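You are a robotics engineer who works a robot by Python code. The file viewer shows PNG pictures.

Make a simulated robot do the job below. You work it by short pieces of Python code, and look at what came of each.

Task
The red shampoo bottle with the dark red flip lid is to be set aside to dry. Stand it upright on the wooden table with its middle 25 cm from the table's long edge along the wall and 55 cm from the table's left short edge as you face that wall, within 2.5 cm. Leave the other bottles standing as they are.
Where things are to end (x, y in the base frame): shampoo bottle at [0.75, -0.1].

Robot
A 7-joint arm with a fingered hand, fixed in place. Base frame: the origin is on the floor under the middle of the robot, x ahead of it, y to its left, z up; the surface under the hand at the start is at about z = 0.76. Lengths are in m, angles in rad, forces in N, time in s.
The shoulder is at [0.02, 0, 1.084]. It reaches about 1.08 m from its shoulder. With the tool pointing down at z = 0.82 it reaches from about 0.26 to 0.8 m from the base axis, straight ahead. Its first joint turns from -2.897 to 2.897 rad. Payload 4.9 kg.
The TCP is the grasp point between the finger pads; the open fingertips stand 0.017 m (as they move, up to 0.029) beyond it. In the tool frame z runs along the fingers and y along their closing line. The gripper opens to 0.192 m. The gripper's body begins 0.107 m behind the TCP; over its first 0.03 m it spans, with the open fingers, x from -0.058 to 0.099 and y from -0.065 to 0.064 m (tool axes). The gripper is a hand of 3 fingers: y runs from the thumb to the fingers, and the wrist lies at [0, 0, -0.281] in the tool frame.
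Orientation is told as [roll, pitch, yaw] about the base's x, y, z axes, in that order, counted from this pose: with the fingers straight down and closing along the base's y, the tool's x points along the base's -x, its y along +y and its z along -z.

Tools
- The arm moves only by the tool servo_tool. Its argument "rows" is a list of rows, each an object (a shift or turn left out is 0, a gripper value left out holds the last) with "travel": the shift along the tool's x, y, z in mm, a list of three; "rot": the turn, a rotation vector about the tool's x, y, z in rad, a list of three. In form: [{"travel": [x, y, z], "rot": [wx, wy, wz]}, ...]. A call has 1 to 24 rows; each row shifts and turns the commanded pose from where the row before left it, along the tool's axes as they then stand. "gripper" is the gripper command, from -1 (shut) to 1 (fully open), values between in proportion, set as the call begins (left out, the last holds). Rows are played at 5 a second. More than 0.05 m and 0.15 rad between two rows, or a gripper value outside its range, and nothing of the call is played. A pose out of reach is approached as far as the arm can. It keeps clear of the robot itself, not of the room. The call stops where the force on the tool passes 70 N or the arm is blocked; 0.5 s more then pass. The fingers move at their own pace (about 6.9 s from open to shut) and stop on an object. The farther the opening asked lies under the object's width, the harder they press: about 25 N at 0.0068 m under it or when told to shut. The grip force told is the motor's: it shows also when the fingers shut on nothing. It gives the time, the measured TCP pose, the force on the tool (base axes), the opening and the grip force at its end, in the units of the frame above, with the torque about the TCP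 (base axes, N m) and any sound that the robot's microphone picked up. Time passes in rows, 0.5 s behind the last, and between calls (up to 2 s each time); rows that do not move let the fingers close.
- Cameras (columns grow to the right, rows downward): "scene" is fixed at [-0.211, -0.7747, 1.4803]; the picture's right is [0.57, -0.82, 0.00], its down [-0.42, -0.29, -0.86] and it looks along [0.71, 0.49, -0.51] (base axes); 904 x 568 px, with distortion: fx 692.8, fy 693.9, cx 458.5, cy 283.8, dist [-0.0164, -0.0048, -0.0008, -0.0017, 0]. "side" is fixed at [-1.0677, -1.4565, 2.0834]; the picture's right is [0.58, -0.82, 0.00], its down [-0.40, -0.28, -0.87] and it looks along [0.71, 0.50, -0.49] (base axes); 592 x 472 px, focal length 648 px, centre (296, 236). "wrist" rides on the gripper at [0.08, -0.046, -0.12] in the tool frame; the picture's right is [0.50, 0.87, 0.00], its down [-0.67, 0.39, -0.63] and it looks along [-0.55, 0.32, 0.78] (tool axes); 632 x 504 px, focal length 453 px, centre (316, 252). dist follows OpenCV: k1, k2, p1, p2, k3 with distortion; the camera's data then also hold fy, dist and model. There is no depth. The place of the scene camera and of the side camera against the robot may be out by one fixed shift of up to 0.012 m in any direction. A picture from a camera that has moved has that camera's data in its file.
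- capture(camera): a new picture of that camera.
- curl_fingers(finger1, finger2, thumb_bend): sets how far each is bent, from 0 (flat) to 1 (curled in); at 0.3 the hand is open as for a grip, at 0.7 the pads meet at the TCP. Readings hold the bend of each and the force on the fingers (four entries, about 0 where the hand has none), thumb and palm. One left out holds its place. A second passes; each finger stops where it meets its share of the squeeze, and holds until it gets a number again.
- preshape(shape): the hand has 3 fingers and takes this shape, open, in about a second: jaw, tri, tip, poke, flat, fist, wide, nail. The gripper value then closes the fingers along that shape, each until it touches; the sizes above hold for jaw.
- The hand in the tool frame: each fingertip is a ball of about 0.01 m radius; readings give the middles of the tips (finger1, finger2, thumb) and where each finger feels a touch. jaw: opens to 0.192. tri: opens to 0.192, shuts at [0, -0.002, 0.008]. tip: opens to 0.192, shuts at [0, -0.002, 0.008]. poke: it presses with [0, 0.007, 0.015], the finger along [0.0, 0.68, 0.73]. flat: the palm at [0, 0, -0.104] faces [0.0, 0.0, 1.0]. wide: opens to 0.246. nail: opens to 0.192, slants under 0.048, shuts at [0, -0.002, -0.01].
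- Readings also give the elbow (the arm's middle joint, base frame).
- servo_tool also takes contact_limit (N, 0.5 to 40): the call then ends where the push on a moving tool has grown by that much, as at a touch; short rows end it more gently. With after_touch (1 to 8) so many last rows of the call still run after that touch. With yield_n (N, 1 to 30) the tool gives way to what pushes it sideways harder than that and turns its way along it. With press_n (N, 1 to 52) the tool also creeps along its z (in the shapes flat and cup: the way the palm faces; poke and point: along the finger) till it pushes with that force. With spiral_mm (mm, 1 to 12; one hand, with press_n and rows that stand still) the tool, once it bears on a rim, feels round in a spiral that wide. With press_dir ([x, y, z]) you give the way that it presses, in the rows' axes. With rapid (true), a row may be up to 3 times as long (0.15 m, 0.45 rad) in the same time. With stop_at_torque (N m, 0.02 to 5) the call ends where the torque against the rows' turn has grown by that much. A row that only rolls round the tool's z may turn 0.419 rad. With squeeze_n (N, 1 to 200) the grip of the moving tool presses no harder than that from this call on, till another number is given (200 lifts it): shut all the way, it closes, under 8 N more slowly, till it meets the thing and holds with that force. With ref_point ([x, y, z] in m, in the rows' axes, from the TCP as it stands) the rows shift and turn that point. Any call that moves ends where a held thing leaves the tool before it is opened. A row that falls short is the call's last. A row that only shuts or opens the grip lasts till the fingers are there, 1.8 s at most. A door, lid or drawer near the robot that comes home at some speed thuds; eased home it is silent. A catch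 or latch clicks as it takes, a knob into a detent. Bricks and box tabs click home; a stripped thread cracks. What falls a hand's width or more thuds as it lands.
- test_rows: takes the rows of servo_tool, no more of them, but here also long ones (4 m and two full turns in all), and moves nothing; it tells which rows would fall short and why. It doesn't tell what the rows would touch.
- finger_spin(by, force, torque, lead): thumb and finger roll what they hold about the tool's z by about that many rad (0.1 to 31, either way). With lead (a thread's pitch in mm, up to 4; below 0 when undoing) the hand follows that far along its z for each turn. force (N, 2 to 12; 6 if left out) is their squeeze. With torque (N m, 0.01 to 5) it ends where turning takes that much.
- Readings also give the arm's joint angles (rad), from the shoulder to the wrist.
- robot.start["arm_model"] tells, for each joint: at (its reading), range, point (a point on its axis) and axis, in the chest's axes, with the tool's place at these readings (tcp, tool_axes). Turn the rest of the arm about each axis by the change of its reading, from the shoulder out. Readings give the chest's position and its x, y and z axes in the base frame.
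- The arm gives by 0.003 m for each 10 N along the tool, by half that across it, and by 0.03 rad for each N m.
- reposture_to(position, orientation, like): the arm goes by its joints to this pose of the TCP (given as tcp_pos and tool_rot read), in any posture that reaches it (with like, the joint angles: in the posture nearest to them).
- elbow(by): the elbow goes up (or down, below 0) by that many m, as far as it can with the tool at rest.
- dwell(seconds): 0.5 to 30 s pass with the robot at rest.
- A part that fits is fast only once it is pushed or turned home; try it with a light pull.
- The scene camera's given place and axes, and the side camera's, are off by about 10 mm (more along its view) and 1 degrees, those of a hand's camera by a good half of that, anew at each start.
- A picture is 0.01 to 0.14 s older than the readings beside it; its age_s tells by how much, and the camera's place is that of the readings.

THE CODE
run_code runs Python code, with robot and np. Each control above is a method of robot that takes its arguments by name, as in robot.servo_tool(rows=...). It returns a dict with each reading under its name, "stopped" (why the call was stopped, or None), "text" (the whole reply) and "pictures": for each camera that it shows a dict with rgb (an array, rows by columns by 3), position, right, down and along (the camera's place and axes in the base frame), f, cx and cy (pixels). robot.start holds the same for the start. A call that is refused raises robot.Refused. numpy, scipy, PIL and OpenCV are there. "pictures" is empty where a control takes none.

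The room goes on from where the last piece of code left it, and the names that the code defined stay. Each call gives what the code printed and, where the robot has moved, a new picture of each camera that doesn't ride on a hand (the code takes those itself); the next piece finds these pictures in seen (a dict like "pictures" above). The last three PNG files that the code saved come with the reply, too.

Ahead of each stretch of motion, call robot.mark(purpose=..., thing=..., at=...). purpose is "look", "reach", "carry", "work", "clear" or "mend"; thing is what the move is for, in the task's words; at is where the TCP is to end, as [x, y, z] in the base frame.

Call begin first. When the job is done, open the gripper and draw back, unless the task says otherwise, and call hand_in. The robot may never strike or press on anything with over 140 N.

Request:
begin()

```text
The code runs in /workdir/runs/start0.
time: 0.0
tcp_pos: [0.5033, 0.3823, 1.0117]
tool_rot: [-0.002, 0.001, -0.001]
contact_force: [-0.5, 0.2, 0.2]
torque: [0.0, -0.03, 0.05]
gripper_width: 0.1919
grip_force: 0.0
shape: jaw
bend: [0.3, 0.3, 0.3]
finger forces: [0.1, 0.1, 0.1, 0.0, 0.1, 0.0]
fingertips: [[0.091, 0.0528, 0.0077], [-0.091, 0.0525, 0.0081], [0.0002, -0.1054, 0.0082]]
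joint angles: [-0.78, 0.405, 0.138, 1.34, 0.0, 1.258, -0.791]
elbow: [0.165, 0.1393, 1.3845]
chest position: [-0.001, 0.0003, 1.0849]
chest axes: [[1.0, 0.0, -0.0001], [0.0, 1.0, -0.0001], [0.0001, 0.0001, 1.0]]
at 0 s; pictures: scene, side
```

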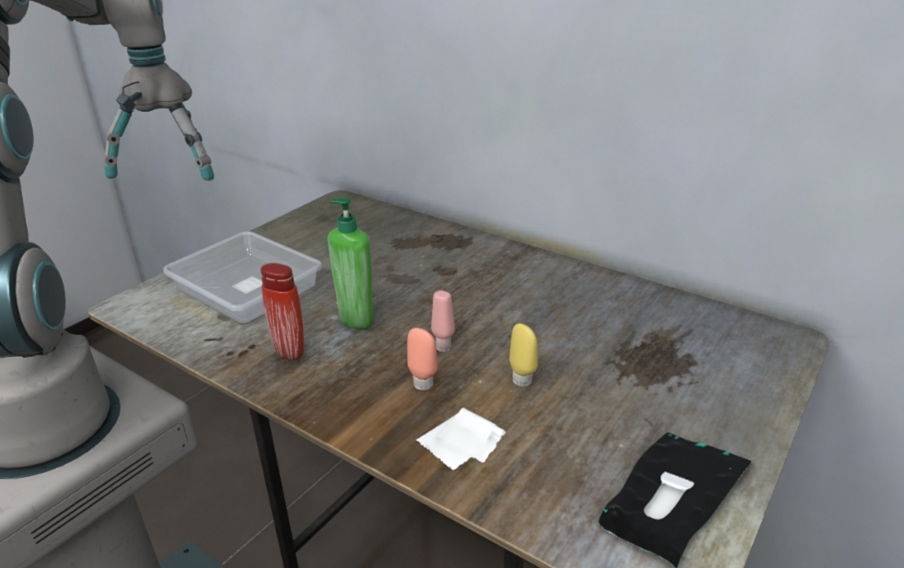

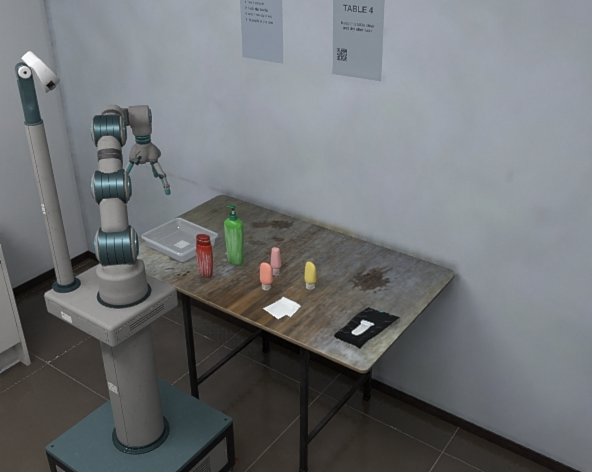

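```python
from PIL import Image
import cv2
print(robot.start.keys())
print(robot.start['arm_model'])
P={}
for c in ['scene','side','wrist']:
    r=robot.capture(camera=c)
    P[c]=r['pictures'][c]
    print(c,{k:v for k,v in P[c].items() if k!='rgb'})
Image.fromarray(P['wrist']['rgb']).save('w0.png')
im=Image.fromarray(P['scene']['rgb']).crop((220,180,420,380)).resize((1000,1000),Image.BICUBIC);im.save('s0.png')
im=Image.fromarray(P['side']['rgb']).crop((170,190,270,290)).resize((1000,1000),Image.BICUBIC);im.save('d0.png')
```

```text
dict_keys(['stopped', 'text', 'time', 'tcp_pos', 'tool_rot', 'contact_force', 'torque', 'gripper_width', 'grip_force', 'shape', 'bend', 'finger forces', 'fingertips', 'joint angles', 'elbow', 'chest position', 'chest axes', 'pictures', 'arm_model'])
{'at': [-0.78051, 0.40422, 0.13875, 1.34094, -0.00017, 1.25786, -0.79029], 'range': [[-2.86234, 2.86234], [-1.46608, 2.05949], [-0.45379, 1.65806], [0.03491, 2.56563], [-2.86234, 2.86234], [-2.00713, 2.00713], [-3.00197, 3.00197]], 'point': [[0.0199, -0.0001, -0.1732], [0.0199, -0.0001, 0.0002], [0.0705, 0.0499, 0.1665], [0.161, 0.1395, 0.3009], [0.2608, 0.2384, 0.2971], [0.5024, 0.3817, 0.209], [0.5024, 0.3817, 0.139]], 'axis': [[0.0001, 0.0001, -1.0], [-0.7037, 0.7105, 0.0], [-0.7037, 0.7105, 0.0], [-0.7037, 0.7105, 0.0], [0.676, 0.6695, -0.3078], [-0.7037, 0.7105, -0.0001], [0.0001, 0.0, -1.0]], 'slides': [False, False, False, False, False, False, False], 'tcp': [0.5024, 0.3817, -0.0722], 'tool_axes': [[-1.0, 0.0, -0.0001], [0.0, 1.0, 0.0], [0.0001, 0.0, -1.0]]}
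scene {'position': array([-0.211 , -0.7747,  1.4803]), 'right': array([ 0.5707, -0.8211,  0.    ]), 'down': array([-0.4179, -0.2905, -0.8608]), 'along': array([ 0.7068,  0.4913, -0.509 ]), 'f': 692.8, 'cx': 458.5, 'cy': 283.8, 'fy': 693.9, 'dist': array([-0.0164, -0.0048, -0.0008, -0.0017,  0.    ]), 'model': 'radial', 'age_s': 0.12}
side {'position': array([-1.0677, -1.4565,  2.0834]), 'right': array([ 0.5793, -0.8151,  0.    ]), 'down': array([-0.4007, -0.2847, -0.8709]), 'along': array([ 0.7099,  0.5045, -0.4915]), 'f': 648.4, 'cx': 296.0, 'cy': 236.0, 'age_s': 0.127}
wrist {'position': array([0.4233, 0.3373, 1.1309]), 'right': array([-5.001e-01,  8.659e-01, -8.000e-04]), 'down': array([0.6712, 0.3882, 0.6316]), 'along': array([ 0.5473,  0.3152, -0.7754]), 'f': 453.0, 'cx': 316.0, 'cy': 252.0, 'age_s': 0.113}
at 0 s; pictures: w0.png, s0.png, d0.png
```

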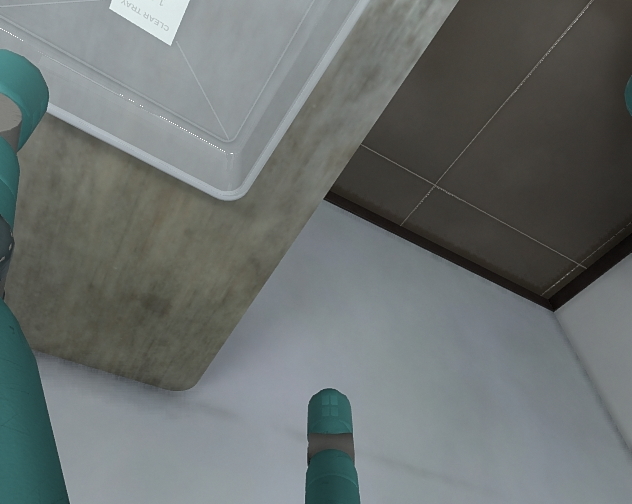

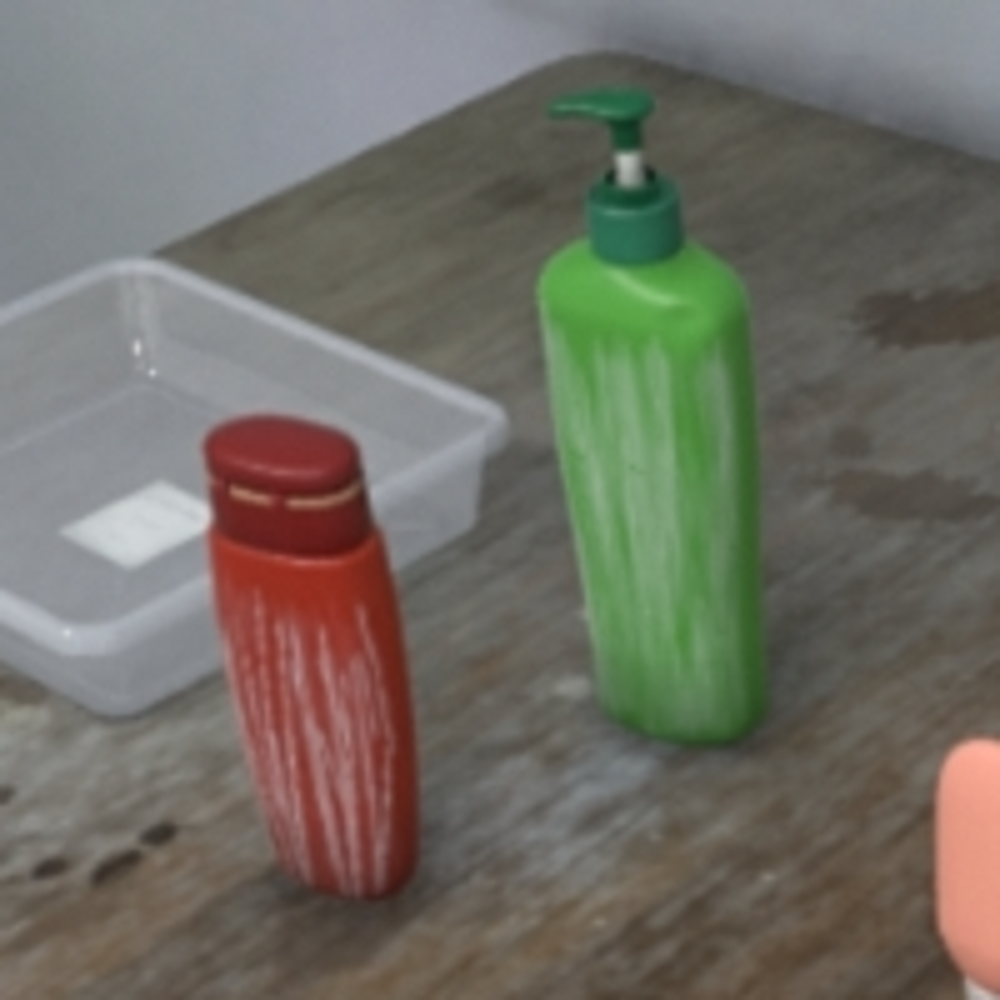

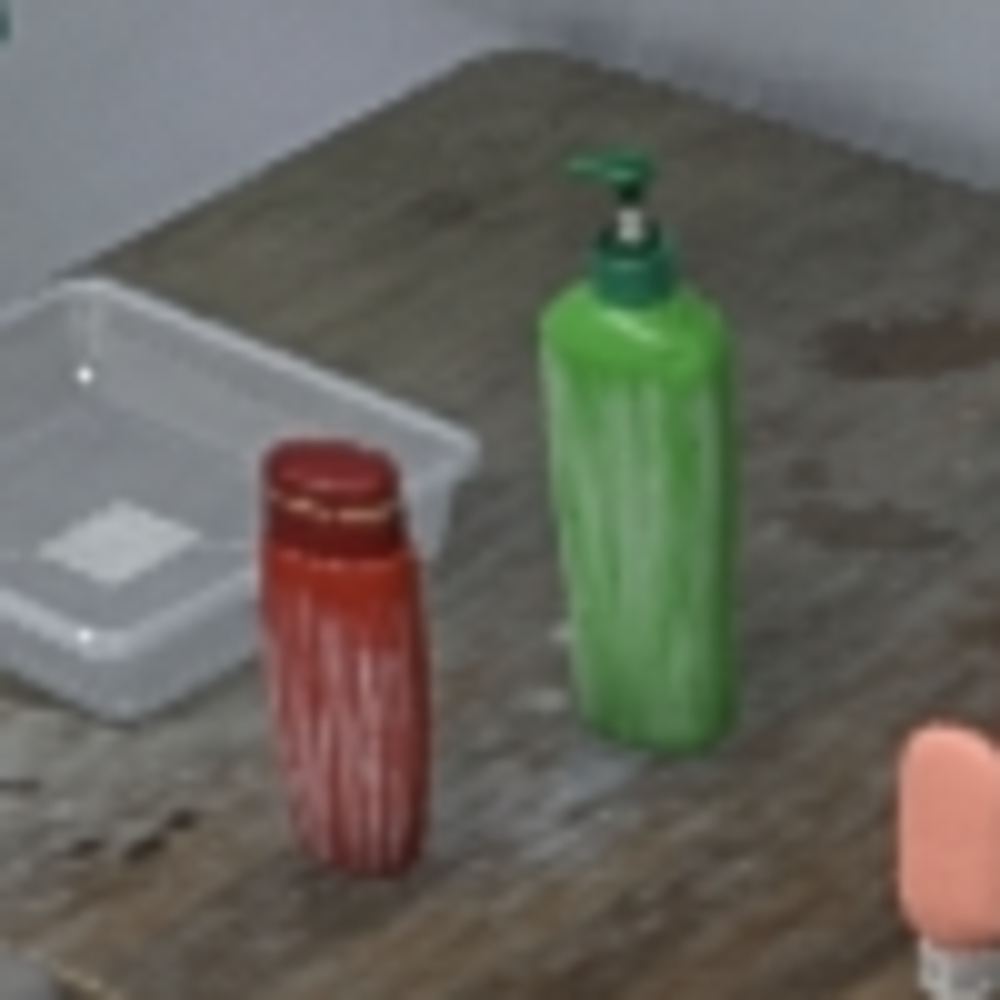

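```python
def ray(c,u,v):
    fx=c['f'];fy=c.get('fy',fx)
    if 'dist' in c:
        K=np.array([[fx,0,c['cx']],[0,fy,c['cy']],[0,0,1]])
        x,y=cv2.undistortPoints(np.array([[[u,v]]],float),K,np.array(c['dist']))[0,0]
    else: x=(u-c['cx'])/fx;y=(v-c['cy'])/fy
    d=x*c['right']+y*c['down']+c['along'];return d/np.linalg.norm(d)
def onz(c,u,v,z):
    d=ray(c,u,v);return c['position']+d*(z-c['position'][2])/d[2]
def proj(c,p):
    q=np.array(p)-c['position'];x=q@c['right']/(q@c['along']);y=q@c['down']/(q@c['along'])
    if 'dist' in c:
        k1,k2,p1,p2,k3=c['dist'];r2=x*x+y*y;g=1+k1*r2+k2*r2*r2
        x,y=x*g+2*p1*x*y+p2*(r2+2*x*x),y*g+p1*(r2+2*y*y)+2*p2*x*y
    return np.array([c['cx']+c['f']*x,c['cy']+c.get('fy',c['f'])*y])
def tri(obs):
    A=np.zeros((3,3));b=np.zeros(3)
    for c,u,v in obs:
        d=ray(c,u,v);M=np.eye(3)-np.outer(d,d);A+=M;b+=M@c['position']
    return np.linalg.solve(A,b)
np.set_printoptions(precision=4,suppress=True)
S,D,W=P['scene'],P['side'],P['wrist']
for z in [0.74,0.75,0.76]:
    print('z',z)
    for n,(u,v) in dict(farleft=(340,188),nearleft=(86,313),farright=(832,334),nearedge=(545,566),rightedge=(746,566),red=(290,352),green=(357,321),pink=(443,348),orange=(423,386),yellow=(522,382)).items():
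        print(n,onz(S,u,v,z))
    for n,(u,v) in dict(farleft=(221,193),farright=(457,272),nearright=(364,374),red=(206,275),green=(235.5,262)).items():
        print('side',n,onz(D,u,v,z))
    for n,(u,v) in dict(corner=(188,393),l1=(458,0),l2=(323,200),w=(40,353)).items():
        print('wrist',n,onz(W,u,v,z))
tips=np.array(robot.start['fingertips']); 
for t in tips:
    p=np.array(robot.start['tcp_pos'])+t*np.array([-1,1,-1]);print(p,proj(S,p),proj(D,p),proj(W,p))
Image.fromarray(P['scene']['rgb']).crop((60,20,260,220)).resize((1000,1000),Image.BICUBIC).save('s0.png')
Image.fromarray(P['side']['rgb']).crop((100,110,200,210)).resize((1000,1000),Image.BICUBIC).save('d0.png')
```

```text
z 0.74
farleft [1.0543 0.4998 0.74  ]
nearleft [0.3066 0.4758 0.74  ]
farright [ 1.0659 -0.744   0.74  ]
nearedge [ 0.3118 -0.543   0.74  ]
rightedge [ 0.4539 -0.7506  0.74  ]
red [0.446  0.0513 0.74  ]
green [0.5902 0.02   0.74  ]
pink [ 0.6132 -0.1676  0.74  ]
orange [ 0.5062 -0.2036  0.74  ]
yellow [ 0.6103 -0.335   0.74  ]
side farleft [1.0058 0.4565 0.74  ]
side farright [ 1.0014 -0.7441  0.74  ]
side nearright [ 0.2926 -0.7451  0.74  ]
side red [0.4276 0.0268 0.74  ]
side green [ 0.565  -0.0041  0.74  ]
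wrist corner [1.0297 0.4666 0.74  ]
wrist l1 [0.4292 0.4659 0.74  ]
wrist l2 [0.6365 0.4682 0.74  ]
wrist w [1.0408 0.2597 0.74  ]
z 0.75
farleft [1.0372 0.4826 0.75  ]
nearleft [0.2996 0.4589 0.75  ]
farright [ 1.0486 -0.7444  0.75  ]
nearedge [ 0.3047 -0.5461  0.75  ]
rightedge [ 0.4449 -0.751   0.75  ]
red [0.4371 0.0401 0.75  ]
green [0.5793 0.0093 0.75  ]
pink [ 0.602  -0.1758  0.75  ]
orange [ 0.4965 -0.2113  0.75  ]
yellow [ 0.5992 -0.3409  0.75  ]
side farleft [0.9903 0.4423 0.75  ]
side farright [ 0.986  -0.7494  0.75  ]
side nearright [ 0.2825 -0.7504  0.75  ]
side red [0.4165 0.0157 0.75  ]
side green [ 0.5528 -0.0149  0.75  ]
wrist corner [1.0142 0.4633 0.75  ]
wrist l1 [0.4291 0.4626 0.75  ]
wrist l2 [0.6311 0.4649 0.75  ]
wrist w [1.025  0.2617 0.75  ]
z 0.76
farleft [1.0201 0.4654 0.76  ]
nearleft [0.2926 0.4421 0.76  ]
farright [ 1.0314 -0.7449  0.76  ]
nearedge [ 0.2977 -0.5492  0.76  ]
rightedge [ 0.436  -0.7513  0.76  ]
red [0.4282 0.029  0.76  ]
green [ 0.5685 -0.0014  0.76  ]
pink [ 0.5909 -0.184   0.76  ]
orange [ 0.4868 -0.219   0.76  ]
yellow [ 0.5881 -0.3469  0.76  ]
side farleft [0.9749 0.4281 0.76  ]
side farright [ 0.9706 -0.7547  0.76  ]
side nearright [ 0.2724 -0.7557  0.76  ]
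side red [0.4054 0.0047 0.76  ]
side green [ 0.5407 -0.0257  0.76  ]
wrist corner [0.9987 0.46   0.76  ]
wrist l1 [0.4289 0.4593 0.76  ]
wrist l2 [0.6256 0.4615 0.76  ]
wrist w [1.0092 0.2637 0.76  ]
[0.4123 0.4351 1.004 ] [113.3414 174.2751] [120.9583 187.0213] [647.9708  69.7504]
[0.5943 0.4348 1.0036] [195.8061 146.9374] [155.1623 171.7574] [313.9892 398.6922]
[0.5031 0.2769 1.0035] [208.7256 177.6272] [166.615  189.0667] [-22.0602  67.1943]
at 0 s; pictures: s0.png, d0.png
```

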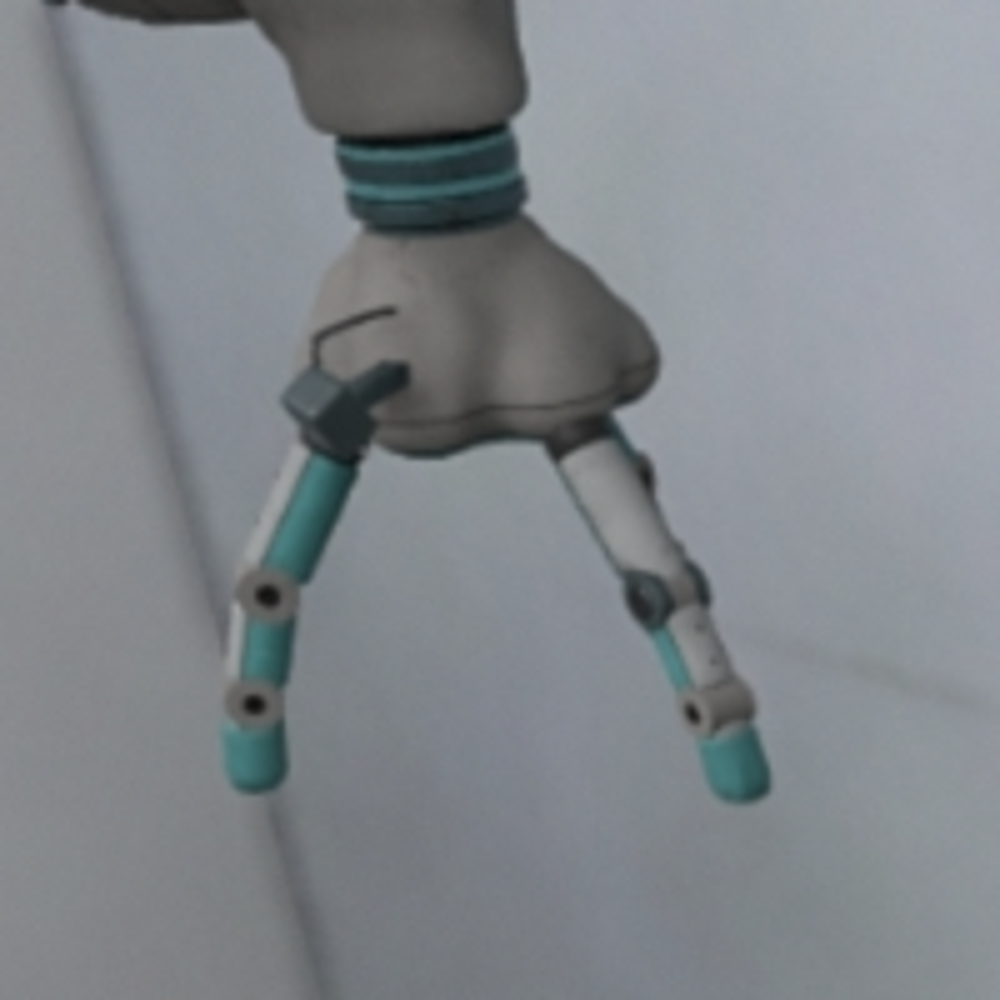

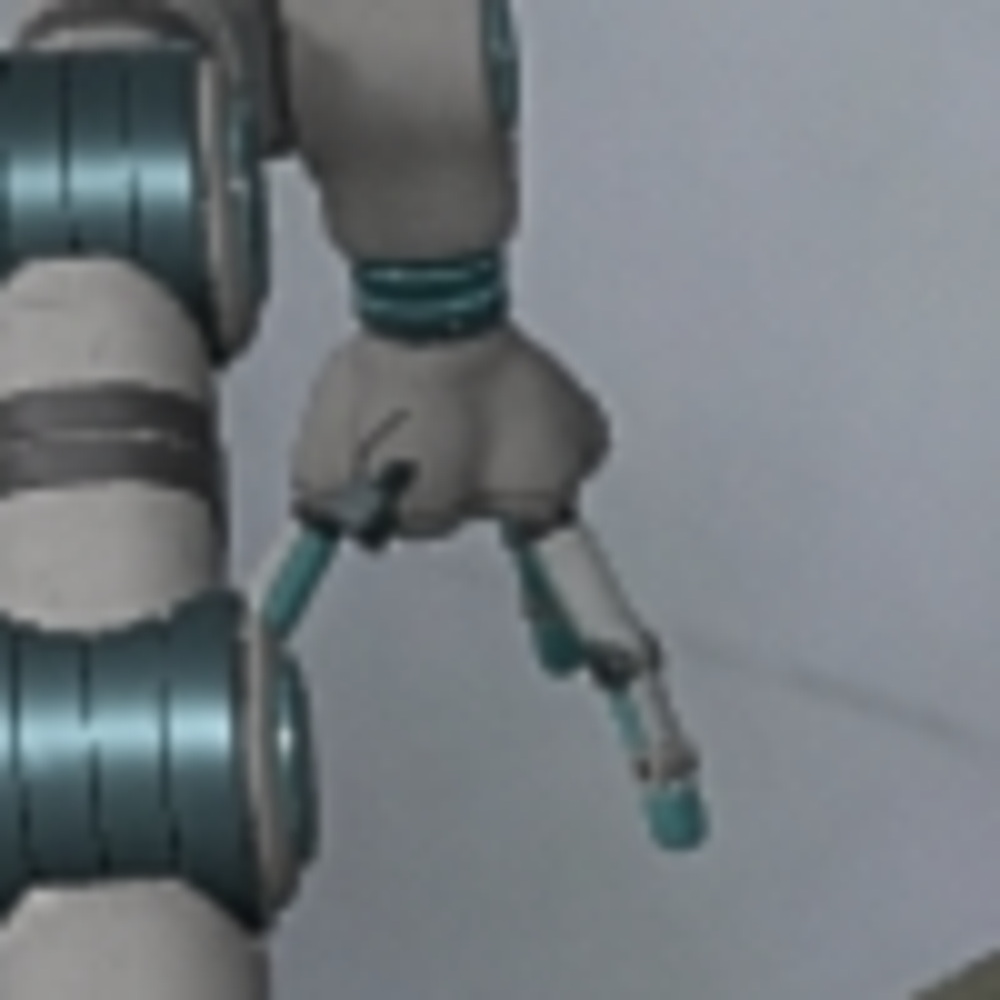

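```python
acc=[robot.capture(camera='scene')['pictures']['scene']['rgb'].astype(float) for _ in range(4)]
Sm=np.mean(acc,0).astype(np.uint8)
acc=[robot.capture(camera='side')['pictures']['side']['rgb'].astype(float) for _ in range(4)]
Dm=np.mean(acc,0).astype(np.uint8)
from PIL import ImageDraw
def zoom(rgb,box,name,k=None,pts=[],step=10):
    x0,y0,x1,y1=box
    k=k or max(1,1000//max(x1-x0,y1-y0))
    im=Image.fromarray(rgb).crop(box).resize(((x1-x0)*k,(y1-y0)*k),Image.BICUBIC)
    d=ImageDraw.Draw(im)
    for x in range((x0//step+1)*step,x1,step):
        X=(x-x0+.5)*k;d.line([X,0,X,8],fill='yellow');d.text((X+2,8),str(x),fill='yellow')
    for y in range((y0//step+1)*step,y1,step):
        Y=(y-y0+.5)*k;d.line([0,Y,8,Y],fill='yellow');d.text((10,Y-4),str(y),fill='yellow')
    for p in pts:
        X=(p[0]-x0+.5)*k;Y=(p[1]-y0+.5)*k;d.ellipse([X-1.5,Y-1.5,X+1.5,Y+1.5],fill='cyan')
    im.save(name)
from scipy.spatial.transform import Rotation as Rot
from scipy.optimize import least_squares
def adj(c,p):
    R=Rot.from_rotvec(p[3:6]).as_matrix();o=dict(c);o['position']=c['position']+p[:3]
    for k in ['right','down','along']:o[k]=R@c[k]
    return o
tp=[np.array(robot.start['tcp_pos'])+t*np.array([-1,1,-1]) for t in tips]
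def res(p):
    s=adj(S,p[:6]);d=adj(D,p[6:12]);z=p[12]
    r=list(p[:3]/.01)+list(p[3:6]/.015)+list(p[6:9]/.01)+list(p[9:12]/.015)+[(z-.757)/.006]
    r+=list(proj(s,tp[0])-(110.5,172))+list(proj(s,tp[2])-(207.5,174))+list(proj(d,tp[2])-(167.1,191.8))+list(proj(d,tp[1])-(155.7,174))
    for c,u,v,ax,val in [(s,545,566,0,.3),(s,90,314,0,.3),(s,746,566,1,-.75),(s,828,345,1,-.75),(s,300,207,1,.45),(s,100,304,1,.45),(s,400,206,0,1.),(s,800,324,0,1.),(d,221,193,0,1),(d,221,193,1,.45),(d,457,272,0,1),(d,457,272,1,-.75),(d,364,374,0,.3),(d,364,374,1,-.75)]:
        r.append((onz(c,u,v,z)[ax]-val)/.006)
    for (a,b) in [((276.2,269.5),(202.6,236.5)),((345.3,213),(232.6,212)),((248,284.5),(181.6,243.8))]:
        X=tri([(s,*a),(d,*b)]);r+=list(proj(s,X)-a)+list(proj(d,X)-b)
    return np.array(r)
o=least_squares(res,np.r_[np.zeros(12),.757]);print(o.x,o.fun)
S2=adj(S,o.x[:6]);D2=adj(D,o.x[6:12]);zt=o.x[12]
for n,(u,v) in dict(red=(290,351),green=(357,320),pink=(443,347),orange=(423,385),yellow=(522,381)).items():
    print(n,onz(S2,u,v,zt))
for z in [.92,.93,.94,.95,.96]:print(onz(S2,276.2,269,z),onz(D2,202.6,236.3,z))
for z in [1,1.02,1.04]:print(onz(S2,345,199,z))
for z in [.86,.88,.9]:print(onz(S2,442,293,z))
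zoom(Sm,(240,250,330,370),'s0.png',k=9)
ed=[[x,y,zt] for x in np.linspace(.3,1,20) for y in(-.75,.45)]+[[x,y,zt] for y in np.linspace(-.75,.45,30) for x in(.3,1)]+[[.75,-.1,zt]]
zoom(Sm,(0,0,904,568),'s1.png',k=2,pts=[proj(S2,p) for p in ed],step=50)
```

```text
[ 0.0057  0.0018 -0.0014  0.0034  0.0142 -0.004   0.0022 -0.0028  0.0074
 -0.0015 -0.0034  0.0028  0.7561] [ 0.5705  0.1818 -0.143   0.2276  0.9442 -0.2659  0.2231 -0.2793  0.7397
 -0.0968 -0.2266  0.1842 -0.1484  0.4025 -0.0765 -0.8085  0.1645 -0.4454
 -0.2563 -0.3589  0.1253 -1.4451 -0.836   0.0377  0.611  -0.1913  0.1151
  0.2217  0.5834  0.0661  0.193   0.3413  0.9126 -1.2968  0.1977  0.0064
  0.1388  0.0219 -0.0671  0.0571 -0.0795 -0.0087  0.0265  0.0151  0.109
  0.0201 -0.0572]
red [0.4257 0.0287 0.7561]
green [ 0.5633 -0.0043  0.7561]
pink [ 0.5837 -0.1867  0.7561]
orange [ 0.4813 -0.2201  0.7561]
yellow [ 0.5795 -0.3488  0.7561]
[0.427 0.03  0.92 ] [0.4287 0.0268 0.92  ]
[0.4157 0.0157 0.93  ] [0.416  0.0141 0.93  ]
[0.4044 0.0013 0.94  ] [0.4032 0.0014 0.94  ]
[ 0.393  -0.0131  0.95  ] [ 0.3905 -0.0113  0.95  ]
[ 0.3817 -0.0274  0.96  ] [ 0.3777 -0.024   0.96  ]
[ 0.5652 -0.0039  1.    ]
[ 0.533 -0.036  1.02 ]
[ 0.5009 -0.0681  1.04  ]
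[ 0.5938 -0.1802  0.86  ]
[ 0.568  -0.1993  0.88  ]
[ 0.5422 -0.2185  0.9   ]
at 0 s; pictures: s0.png, s1.png
```

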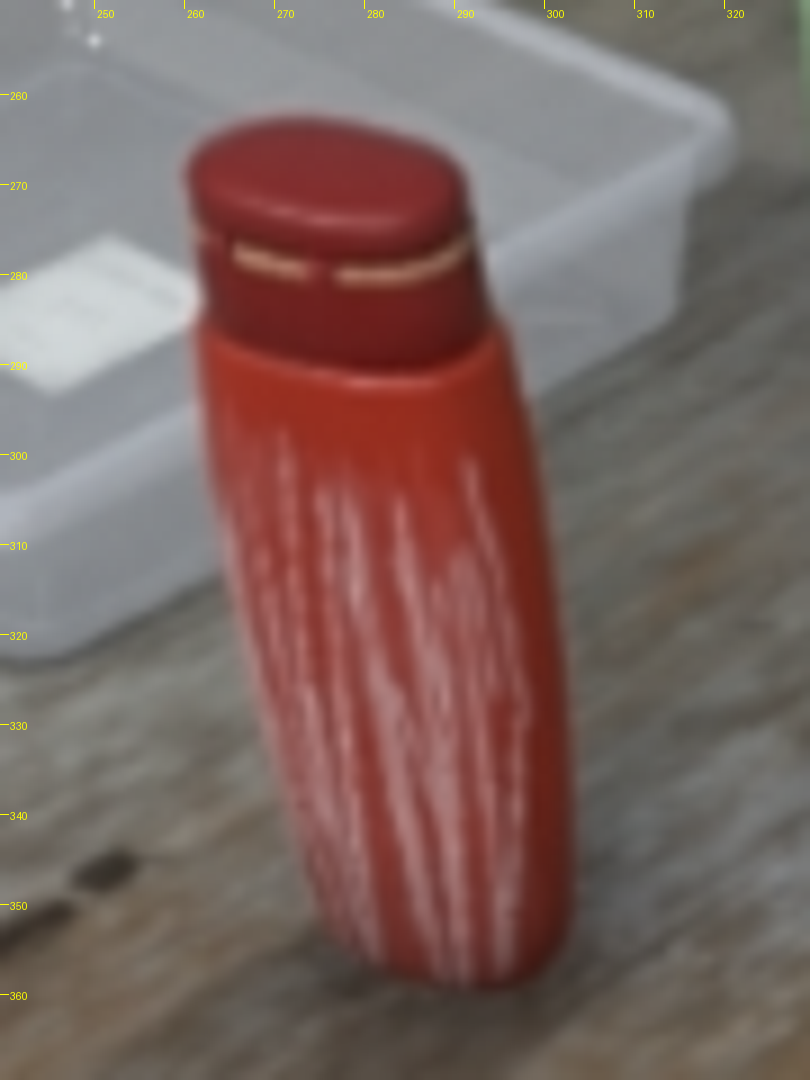

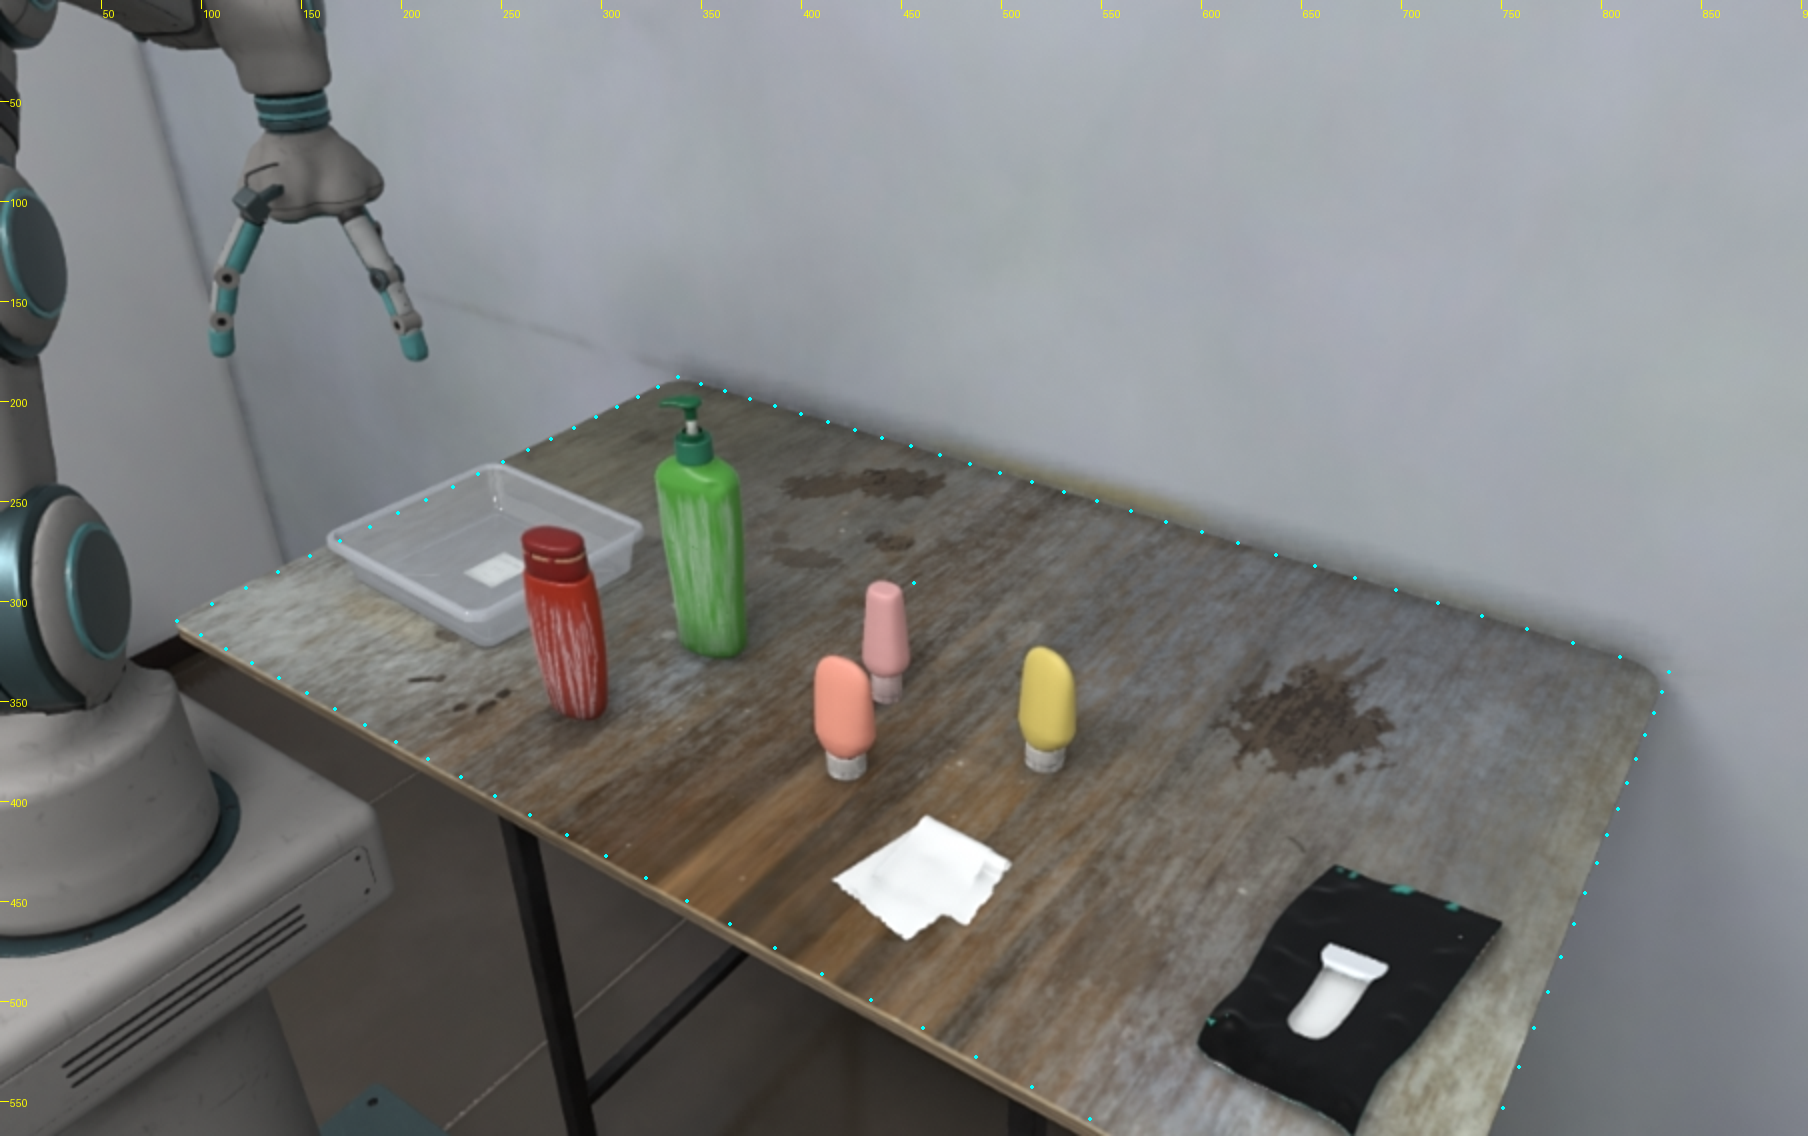

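```python
pts=[(260.3,268.5),(262,265.3),(266,263.2),(272,262.3),(278,262.8),(284,264.3),(289,266.7),(290.8,270),(288,273),(283,274.3),(277,274.2),(270,273.2),(264,271.3)]
Q=np.array([onz(S2,u,v,.92)[:2] for u,v in pts])
e=cv2.fitEllipse((Q*1000).astype(np.float32));print(e)
print(Q)
for u,v in [(262,286),(268,289),(275,291),(283,291.7),(290,290),(295,286),(274.5,279.5)]:print(onz(S2,u,v,.891))
print(onz(S2,274.8,279.5,.91))
# widths
for v,ul,ur in [(290,261.3,296.8),(300,262.7,299.3),(310,265,301),(320,267.3,302.5),(335,270.5,303.5),(350,274.3,303.3)]:
    dm=ray(S2,(ul+ur)/2,v);t=np.linalg.norm(np.array([.425,.028])-S2['position'][:2])/np.linalg.norm(dm[:2])
    print(S2['position']+t*dm,t*np.linalg.norm(ray(S2,ul,v)-ray(S2,ur,v)))
print(onz(S2,330,202,.995))
```

```text
((428.0040588378906, 32.45964431762695), (33.8297119140625, 56.31970977783203), 8.091365814208984)
[[0.4137 0.053 ]
 [0.4225 0.0588]
 [0.431  0.0587]
 [0.4386 0.0526]
 [0.4429 0.043 ]
 [0.4449 0.031 ]
 [0.4439 0.0182]
 [0.4379 0.0077]
 [0.4285 0.0044]
 [0.4212 0.008 ]
 [0.416  0.0163]
 [0.412  0.0282]
 [0.4108 0.041 ]]
[0.4078 0.0491 0.891 ]
[0.4068 0.0336 0.891 ]
[0.4089 0.0194 0.891 ]
[0.4146 0.0069 0.891 ]
[0.4246 0.0013 0.891 ]
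[0.438  0.0037 0.891 ]
[0.4338 0.0476 0.891 ]
[0.4134 0.0207 0.91  ]
[0.4243 0.0285 0.8818] 0.0567451512955646
[0.4247 0.0283 0.8622] 0.05906648144916531
[0.425  0.028  0.8422] 0.05866654677987931
[0.4253 0.0278 0.8219] 0.0579249743795667
[0.4247 0.0282 0.791 ] 0.055081942036961755
[0.4237 0.029  0.7593] 0.04909762983981508
[0.5502 0.017  0.995 ]
at 0 s; pictures: none, as the robot has not moved
```

```python
R0=np.diag([-1.,1,-1])
def Rof(rpy):return Rot.from_euler('xyz',rpy).as_matrix()@R0
def mkrows(p0,Rs,poses):
    rows=[];p=np.array(p0,float);R=Rs
    for q,Rq in poses:
        rows.append({'travel':(R.T@(np.array(q)-p)*1000).tolist(),'rot':Rot.from_matrix(R.T@Rq).as_rotvec().tolist()});p=np.array(q);R=Rq
    return rows
def prof(n,a=3):
    v=np.array([min(1,(i+.7)/a,(n-i-.3)/a) for i in range(n)]);return np.cumsum(v)/v.sum()
from scipy.interpolate import BSpline
def path(st,ctrl,rpy,n,a=3):
    p0=np.array(st['tcp_pos']);Rs=Rof(st['tool_rot']);C=np.vstack([p0,ctrl]);k=min(2,len(C)-1)
    t=np.r_[np.zeros(k),np.linspace(0,1,len(C)-k+1),np.ones(k)]
    X=BSpline(t,C,k)(np.linspace(0,1,500));s=np.r_[0,np.cumsum(np.linalg.norm(np.diff(X,axis=0),axis=1))];s/=s[-1]
    w=Rot.from_matrix(Rof(rpy)@Rs.T).as_rotvec()
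    poses=[(np.array([np.interp(u,s,X[:,i]) for i in range(3)]),Rot.from_rotvec(w*u).as_matrix()@Rs) for u in prof(n,a)]
    return mkrows(p0,Rs,poses),poses
yaw=np.radians(-82)
rows,poses=path(robot.start,[[.43,.16,1.012],[.425,.029,.975]],[0,0,yaw],14)
print(max(np.linalg.norm(r['travel']) for r in rows),max(np.linalg.norm(r['rot']) for r in rows))
t=robot.test_rows(rows=rows);print(t['text'])
# also check the whole job's reach
Rg=Rof([0,0,yaw])
print(robot.test_rows(rows=mkrows(robot.start['tcp_pos'],Rof(robot.start['tool_rot']),[(p,Rg) for p in [[.425,.029,.975],[.425,.029,.87],[.425,-.05,1.02],[.56,-.14,1.02],[.7,-.13,1.02],[.75,-.1,.97],[.75,-.1,.87],[.75,-.1,1.02]]]))['text'])
```

```text
32.092433616816116 0.12545372158303697
every row is in reach
fingertips at the last pose, as now bent (base frame): [[0.464, 0.126, 0.966], [0.49, -0.054, 0.966], [0.32, 0.014, 0.966]]
every row is in reach
fingertips at the last pose, as now bent (base frame): [[0.789, -0.003, 1.011], [0.815, -0.183, 1.011], [0.645, -0.115, 1.011]]
at 0 s; pictures: scene, side
```

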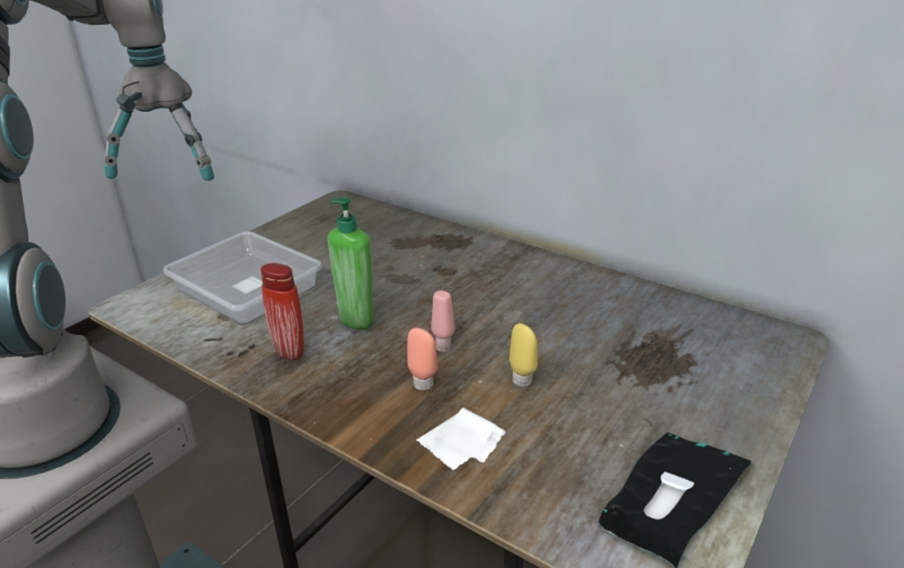

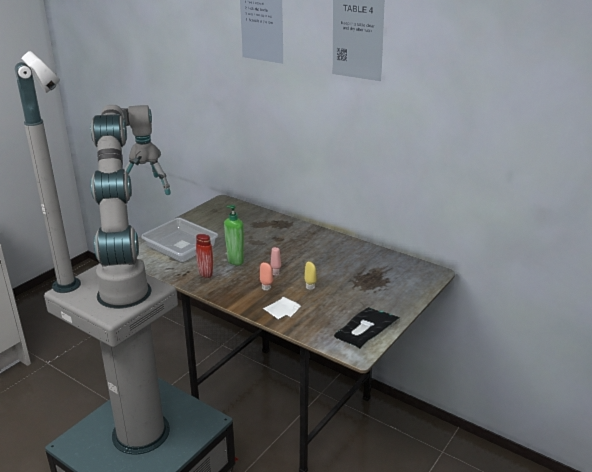

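```python
robot.mark(purpose='reach',thing='red shampoo bottle',at=[.425,.029,.975])
st=robot.servo_tool(rows=rows,gripper=0.15);print(st['text'])
W1=robot.capture(camera='wrist')['pictures']['wrist']
def ell(c,z,a,b,th,n=24):
    t=np.linspace(0,2*np.pi,n,endpoint=False);R=np.array([[np.cos(th),-np.sin(th)],[np.sin(th),np.cos(th)]])
    return [np.r_[np.array(c)+R@[b*np.cos(u),a*np.sin(u)],z] for u in t]
zoom(W1['rgb'],(0,0,632,504),'w1.png',k=2,pts=[proj(W1,p) for p in ell([.425,.029],.92,.028,.017,.14)],step=50)
```

```text
time: 3.2
tcp_pos: [0.4233, 0.0286, 0.9751]
tool_rot: [0.001, 0.003, -1.429]
contact_force: [0.4, 0.0, -0.8]
torque: [-0.02, -0.01, 0.0]
gripper_width: 0.1104
grip_force: 0.0
shape: jaw
bend: [0.47, 0.47, 0.47]
finger forces: [0.1, 0.0, 0.1, 0.0, 0.1, 0.0]
fingertips: [[0.0557, 0.0317, 0.0067], [-0.0564, 0.0318, 0.007], [0.0003, -0.0645, 0.0076]]
joint angles: [-0.236, -0.208, 0.284, 2.032, 0.003, 1.031, 0.089]
elbow: [0.0356, 0.0041, 1.4415]
joints allow a turn about the tool's z of: [2.793, -2.967]
chest position: [-0.0011, 0.0002, 1.0849]
chest axes: [[1.0, 0.0, 0.0], [0.0, 1.0, 0.0], [0.0, 0.0, 1.0]]
at 3 s; pictures: scene, side, w1.png
```

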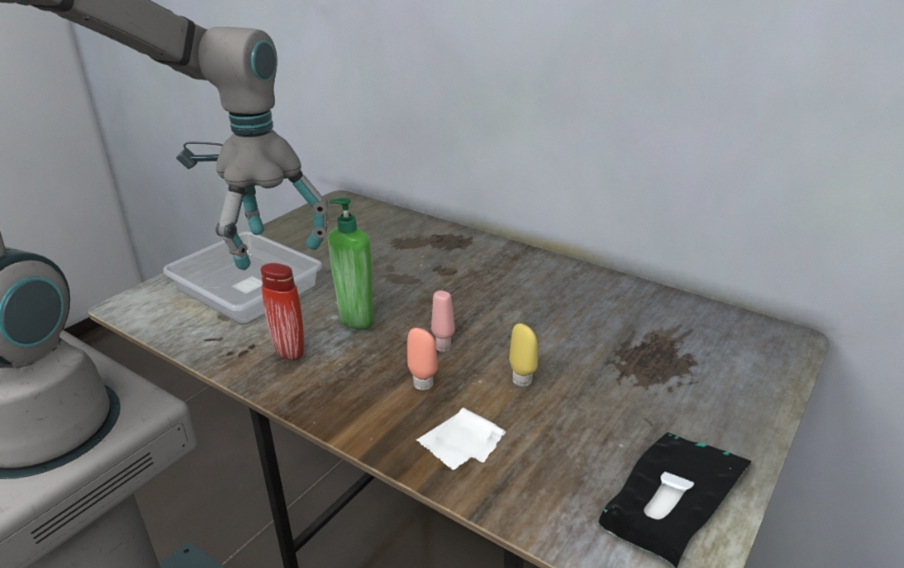

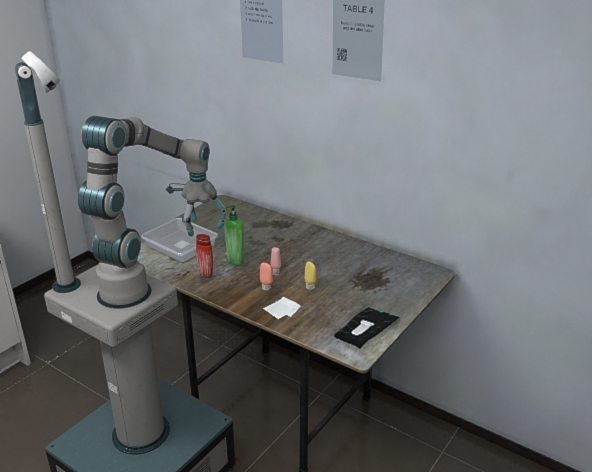

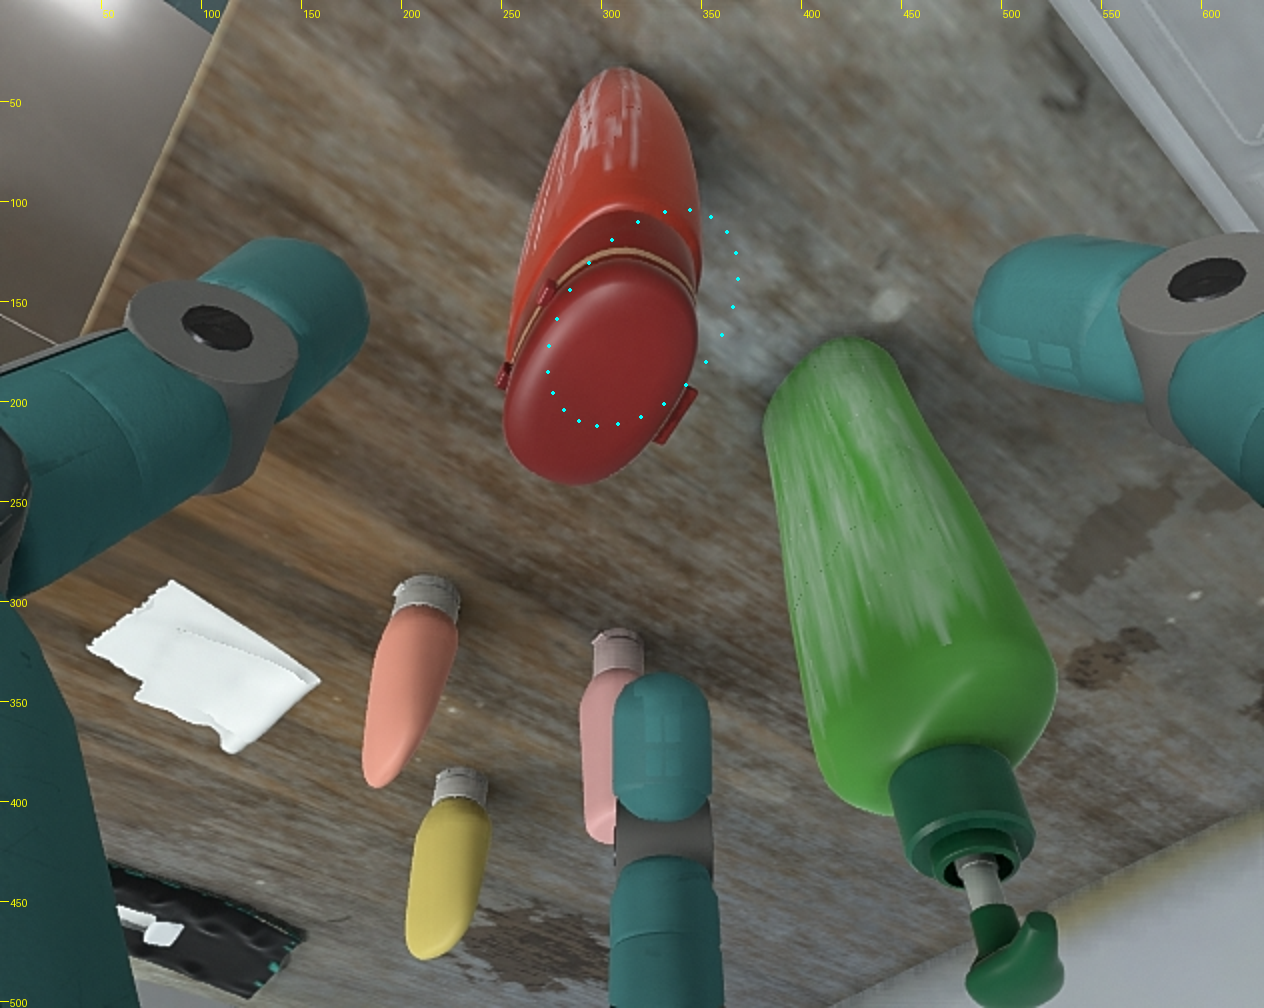

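```python
st1=st
def tipsW(st):return [np.array(st['tcp_pos'])+Rof(st['tool_rot'])@np.array(t) for t in st['fingertips']]
tp1=tipsW(st1)
for p in tp1:print(p,proj(W1,p),proj(S2,p),proj(D2,p))
S1m=np.mean([robot.capture(camera='scene')['pictures']['scene']['rgb'].astype(float) for _ in range(4)],0).astype(np.uint8)
zoom(S1m,(205,180,365,300),'s0.png',k=7,pts=[proj(S2,p) for p in tp1])
def sph(c,p,r=.01):
    d=p-c['position'];d/=np.linalg.norm(d);a=np.cross(d,[0,0,1]);a/=np.linalg.norm(a);b=np.cross(d,a)
    return [proj(c,p+r*(a*np.cos(u)+b*np.sin(u))) for u in np.linspace(0,6.28,24)]+[proj(c,p)]
zoom(W1['rgb'],(0,0,632,504),'w1.png',k=2,pts=sum([sph(W1,p) for p in tp1],[]),step=50)
print(tri([(W1,299,186),(S2,275.7,268.4)]))
```

```text
[0.4468 0.0882 0.9686] [499.4437 141.3382] [256.4409 228.7416] [192.8007 218.171 ]
[ 0.4628 -0.0227  0.968 ] [314.1979 346.7751] [311.7338 242.6051] [218.182  224.9949]
[0.3594 0.0198 0.9674] [132.7138 138.8332] [242.7864 262.3022] [189.8652 232.9654]
[0.4202 0.0198 0.929 ]
at 3 s; pictures: s0.png, w1.png
```

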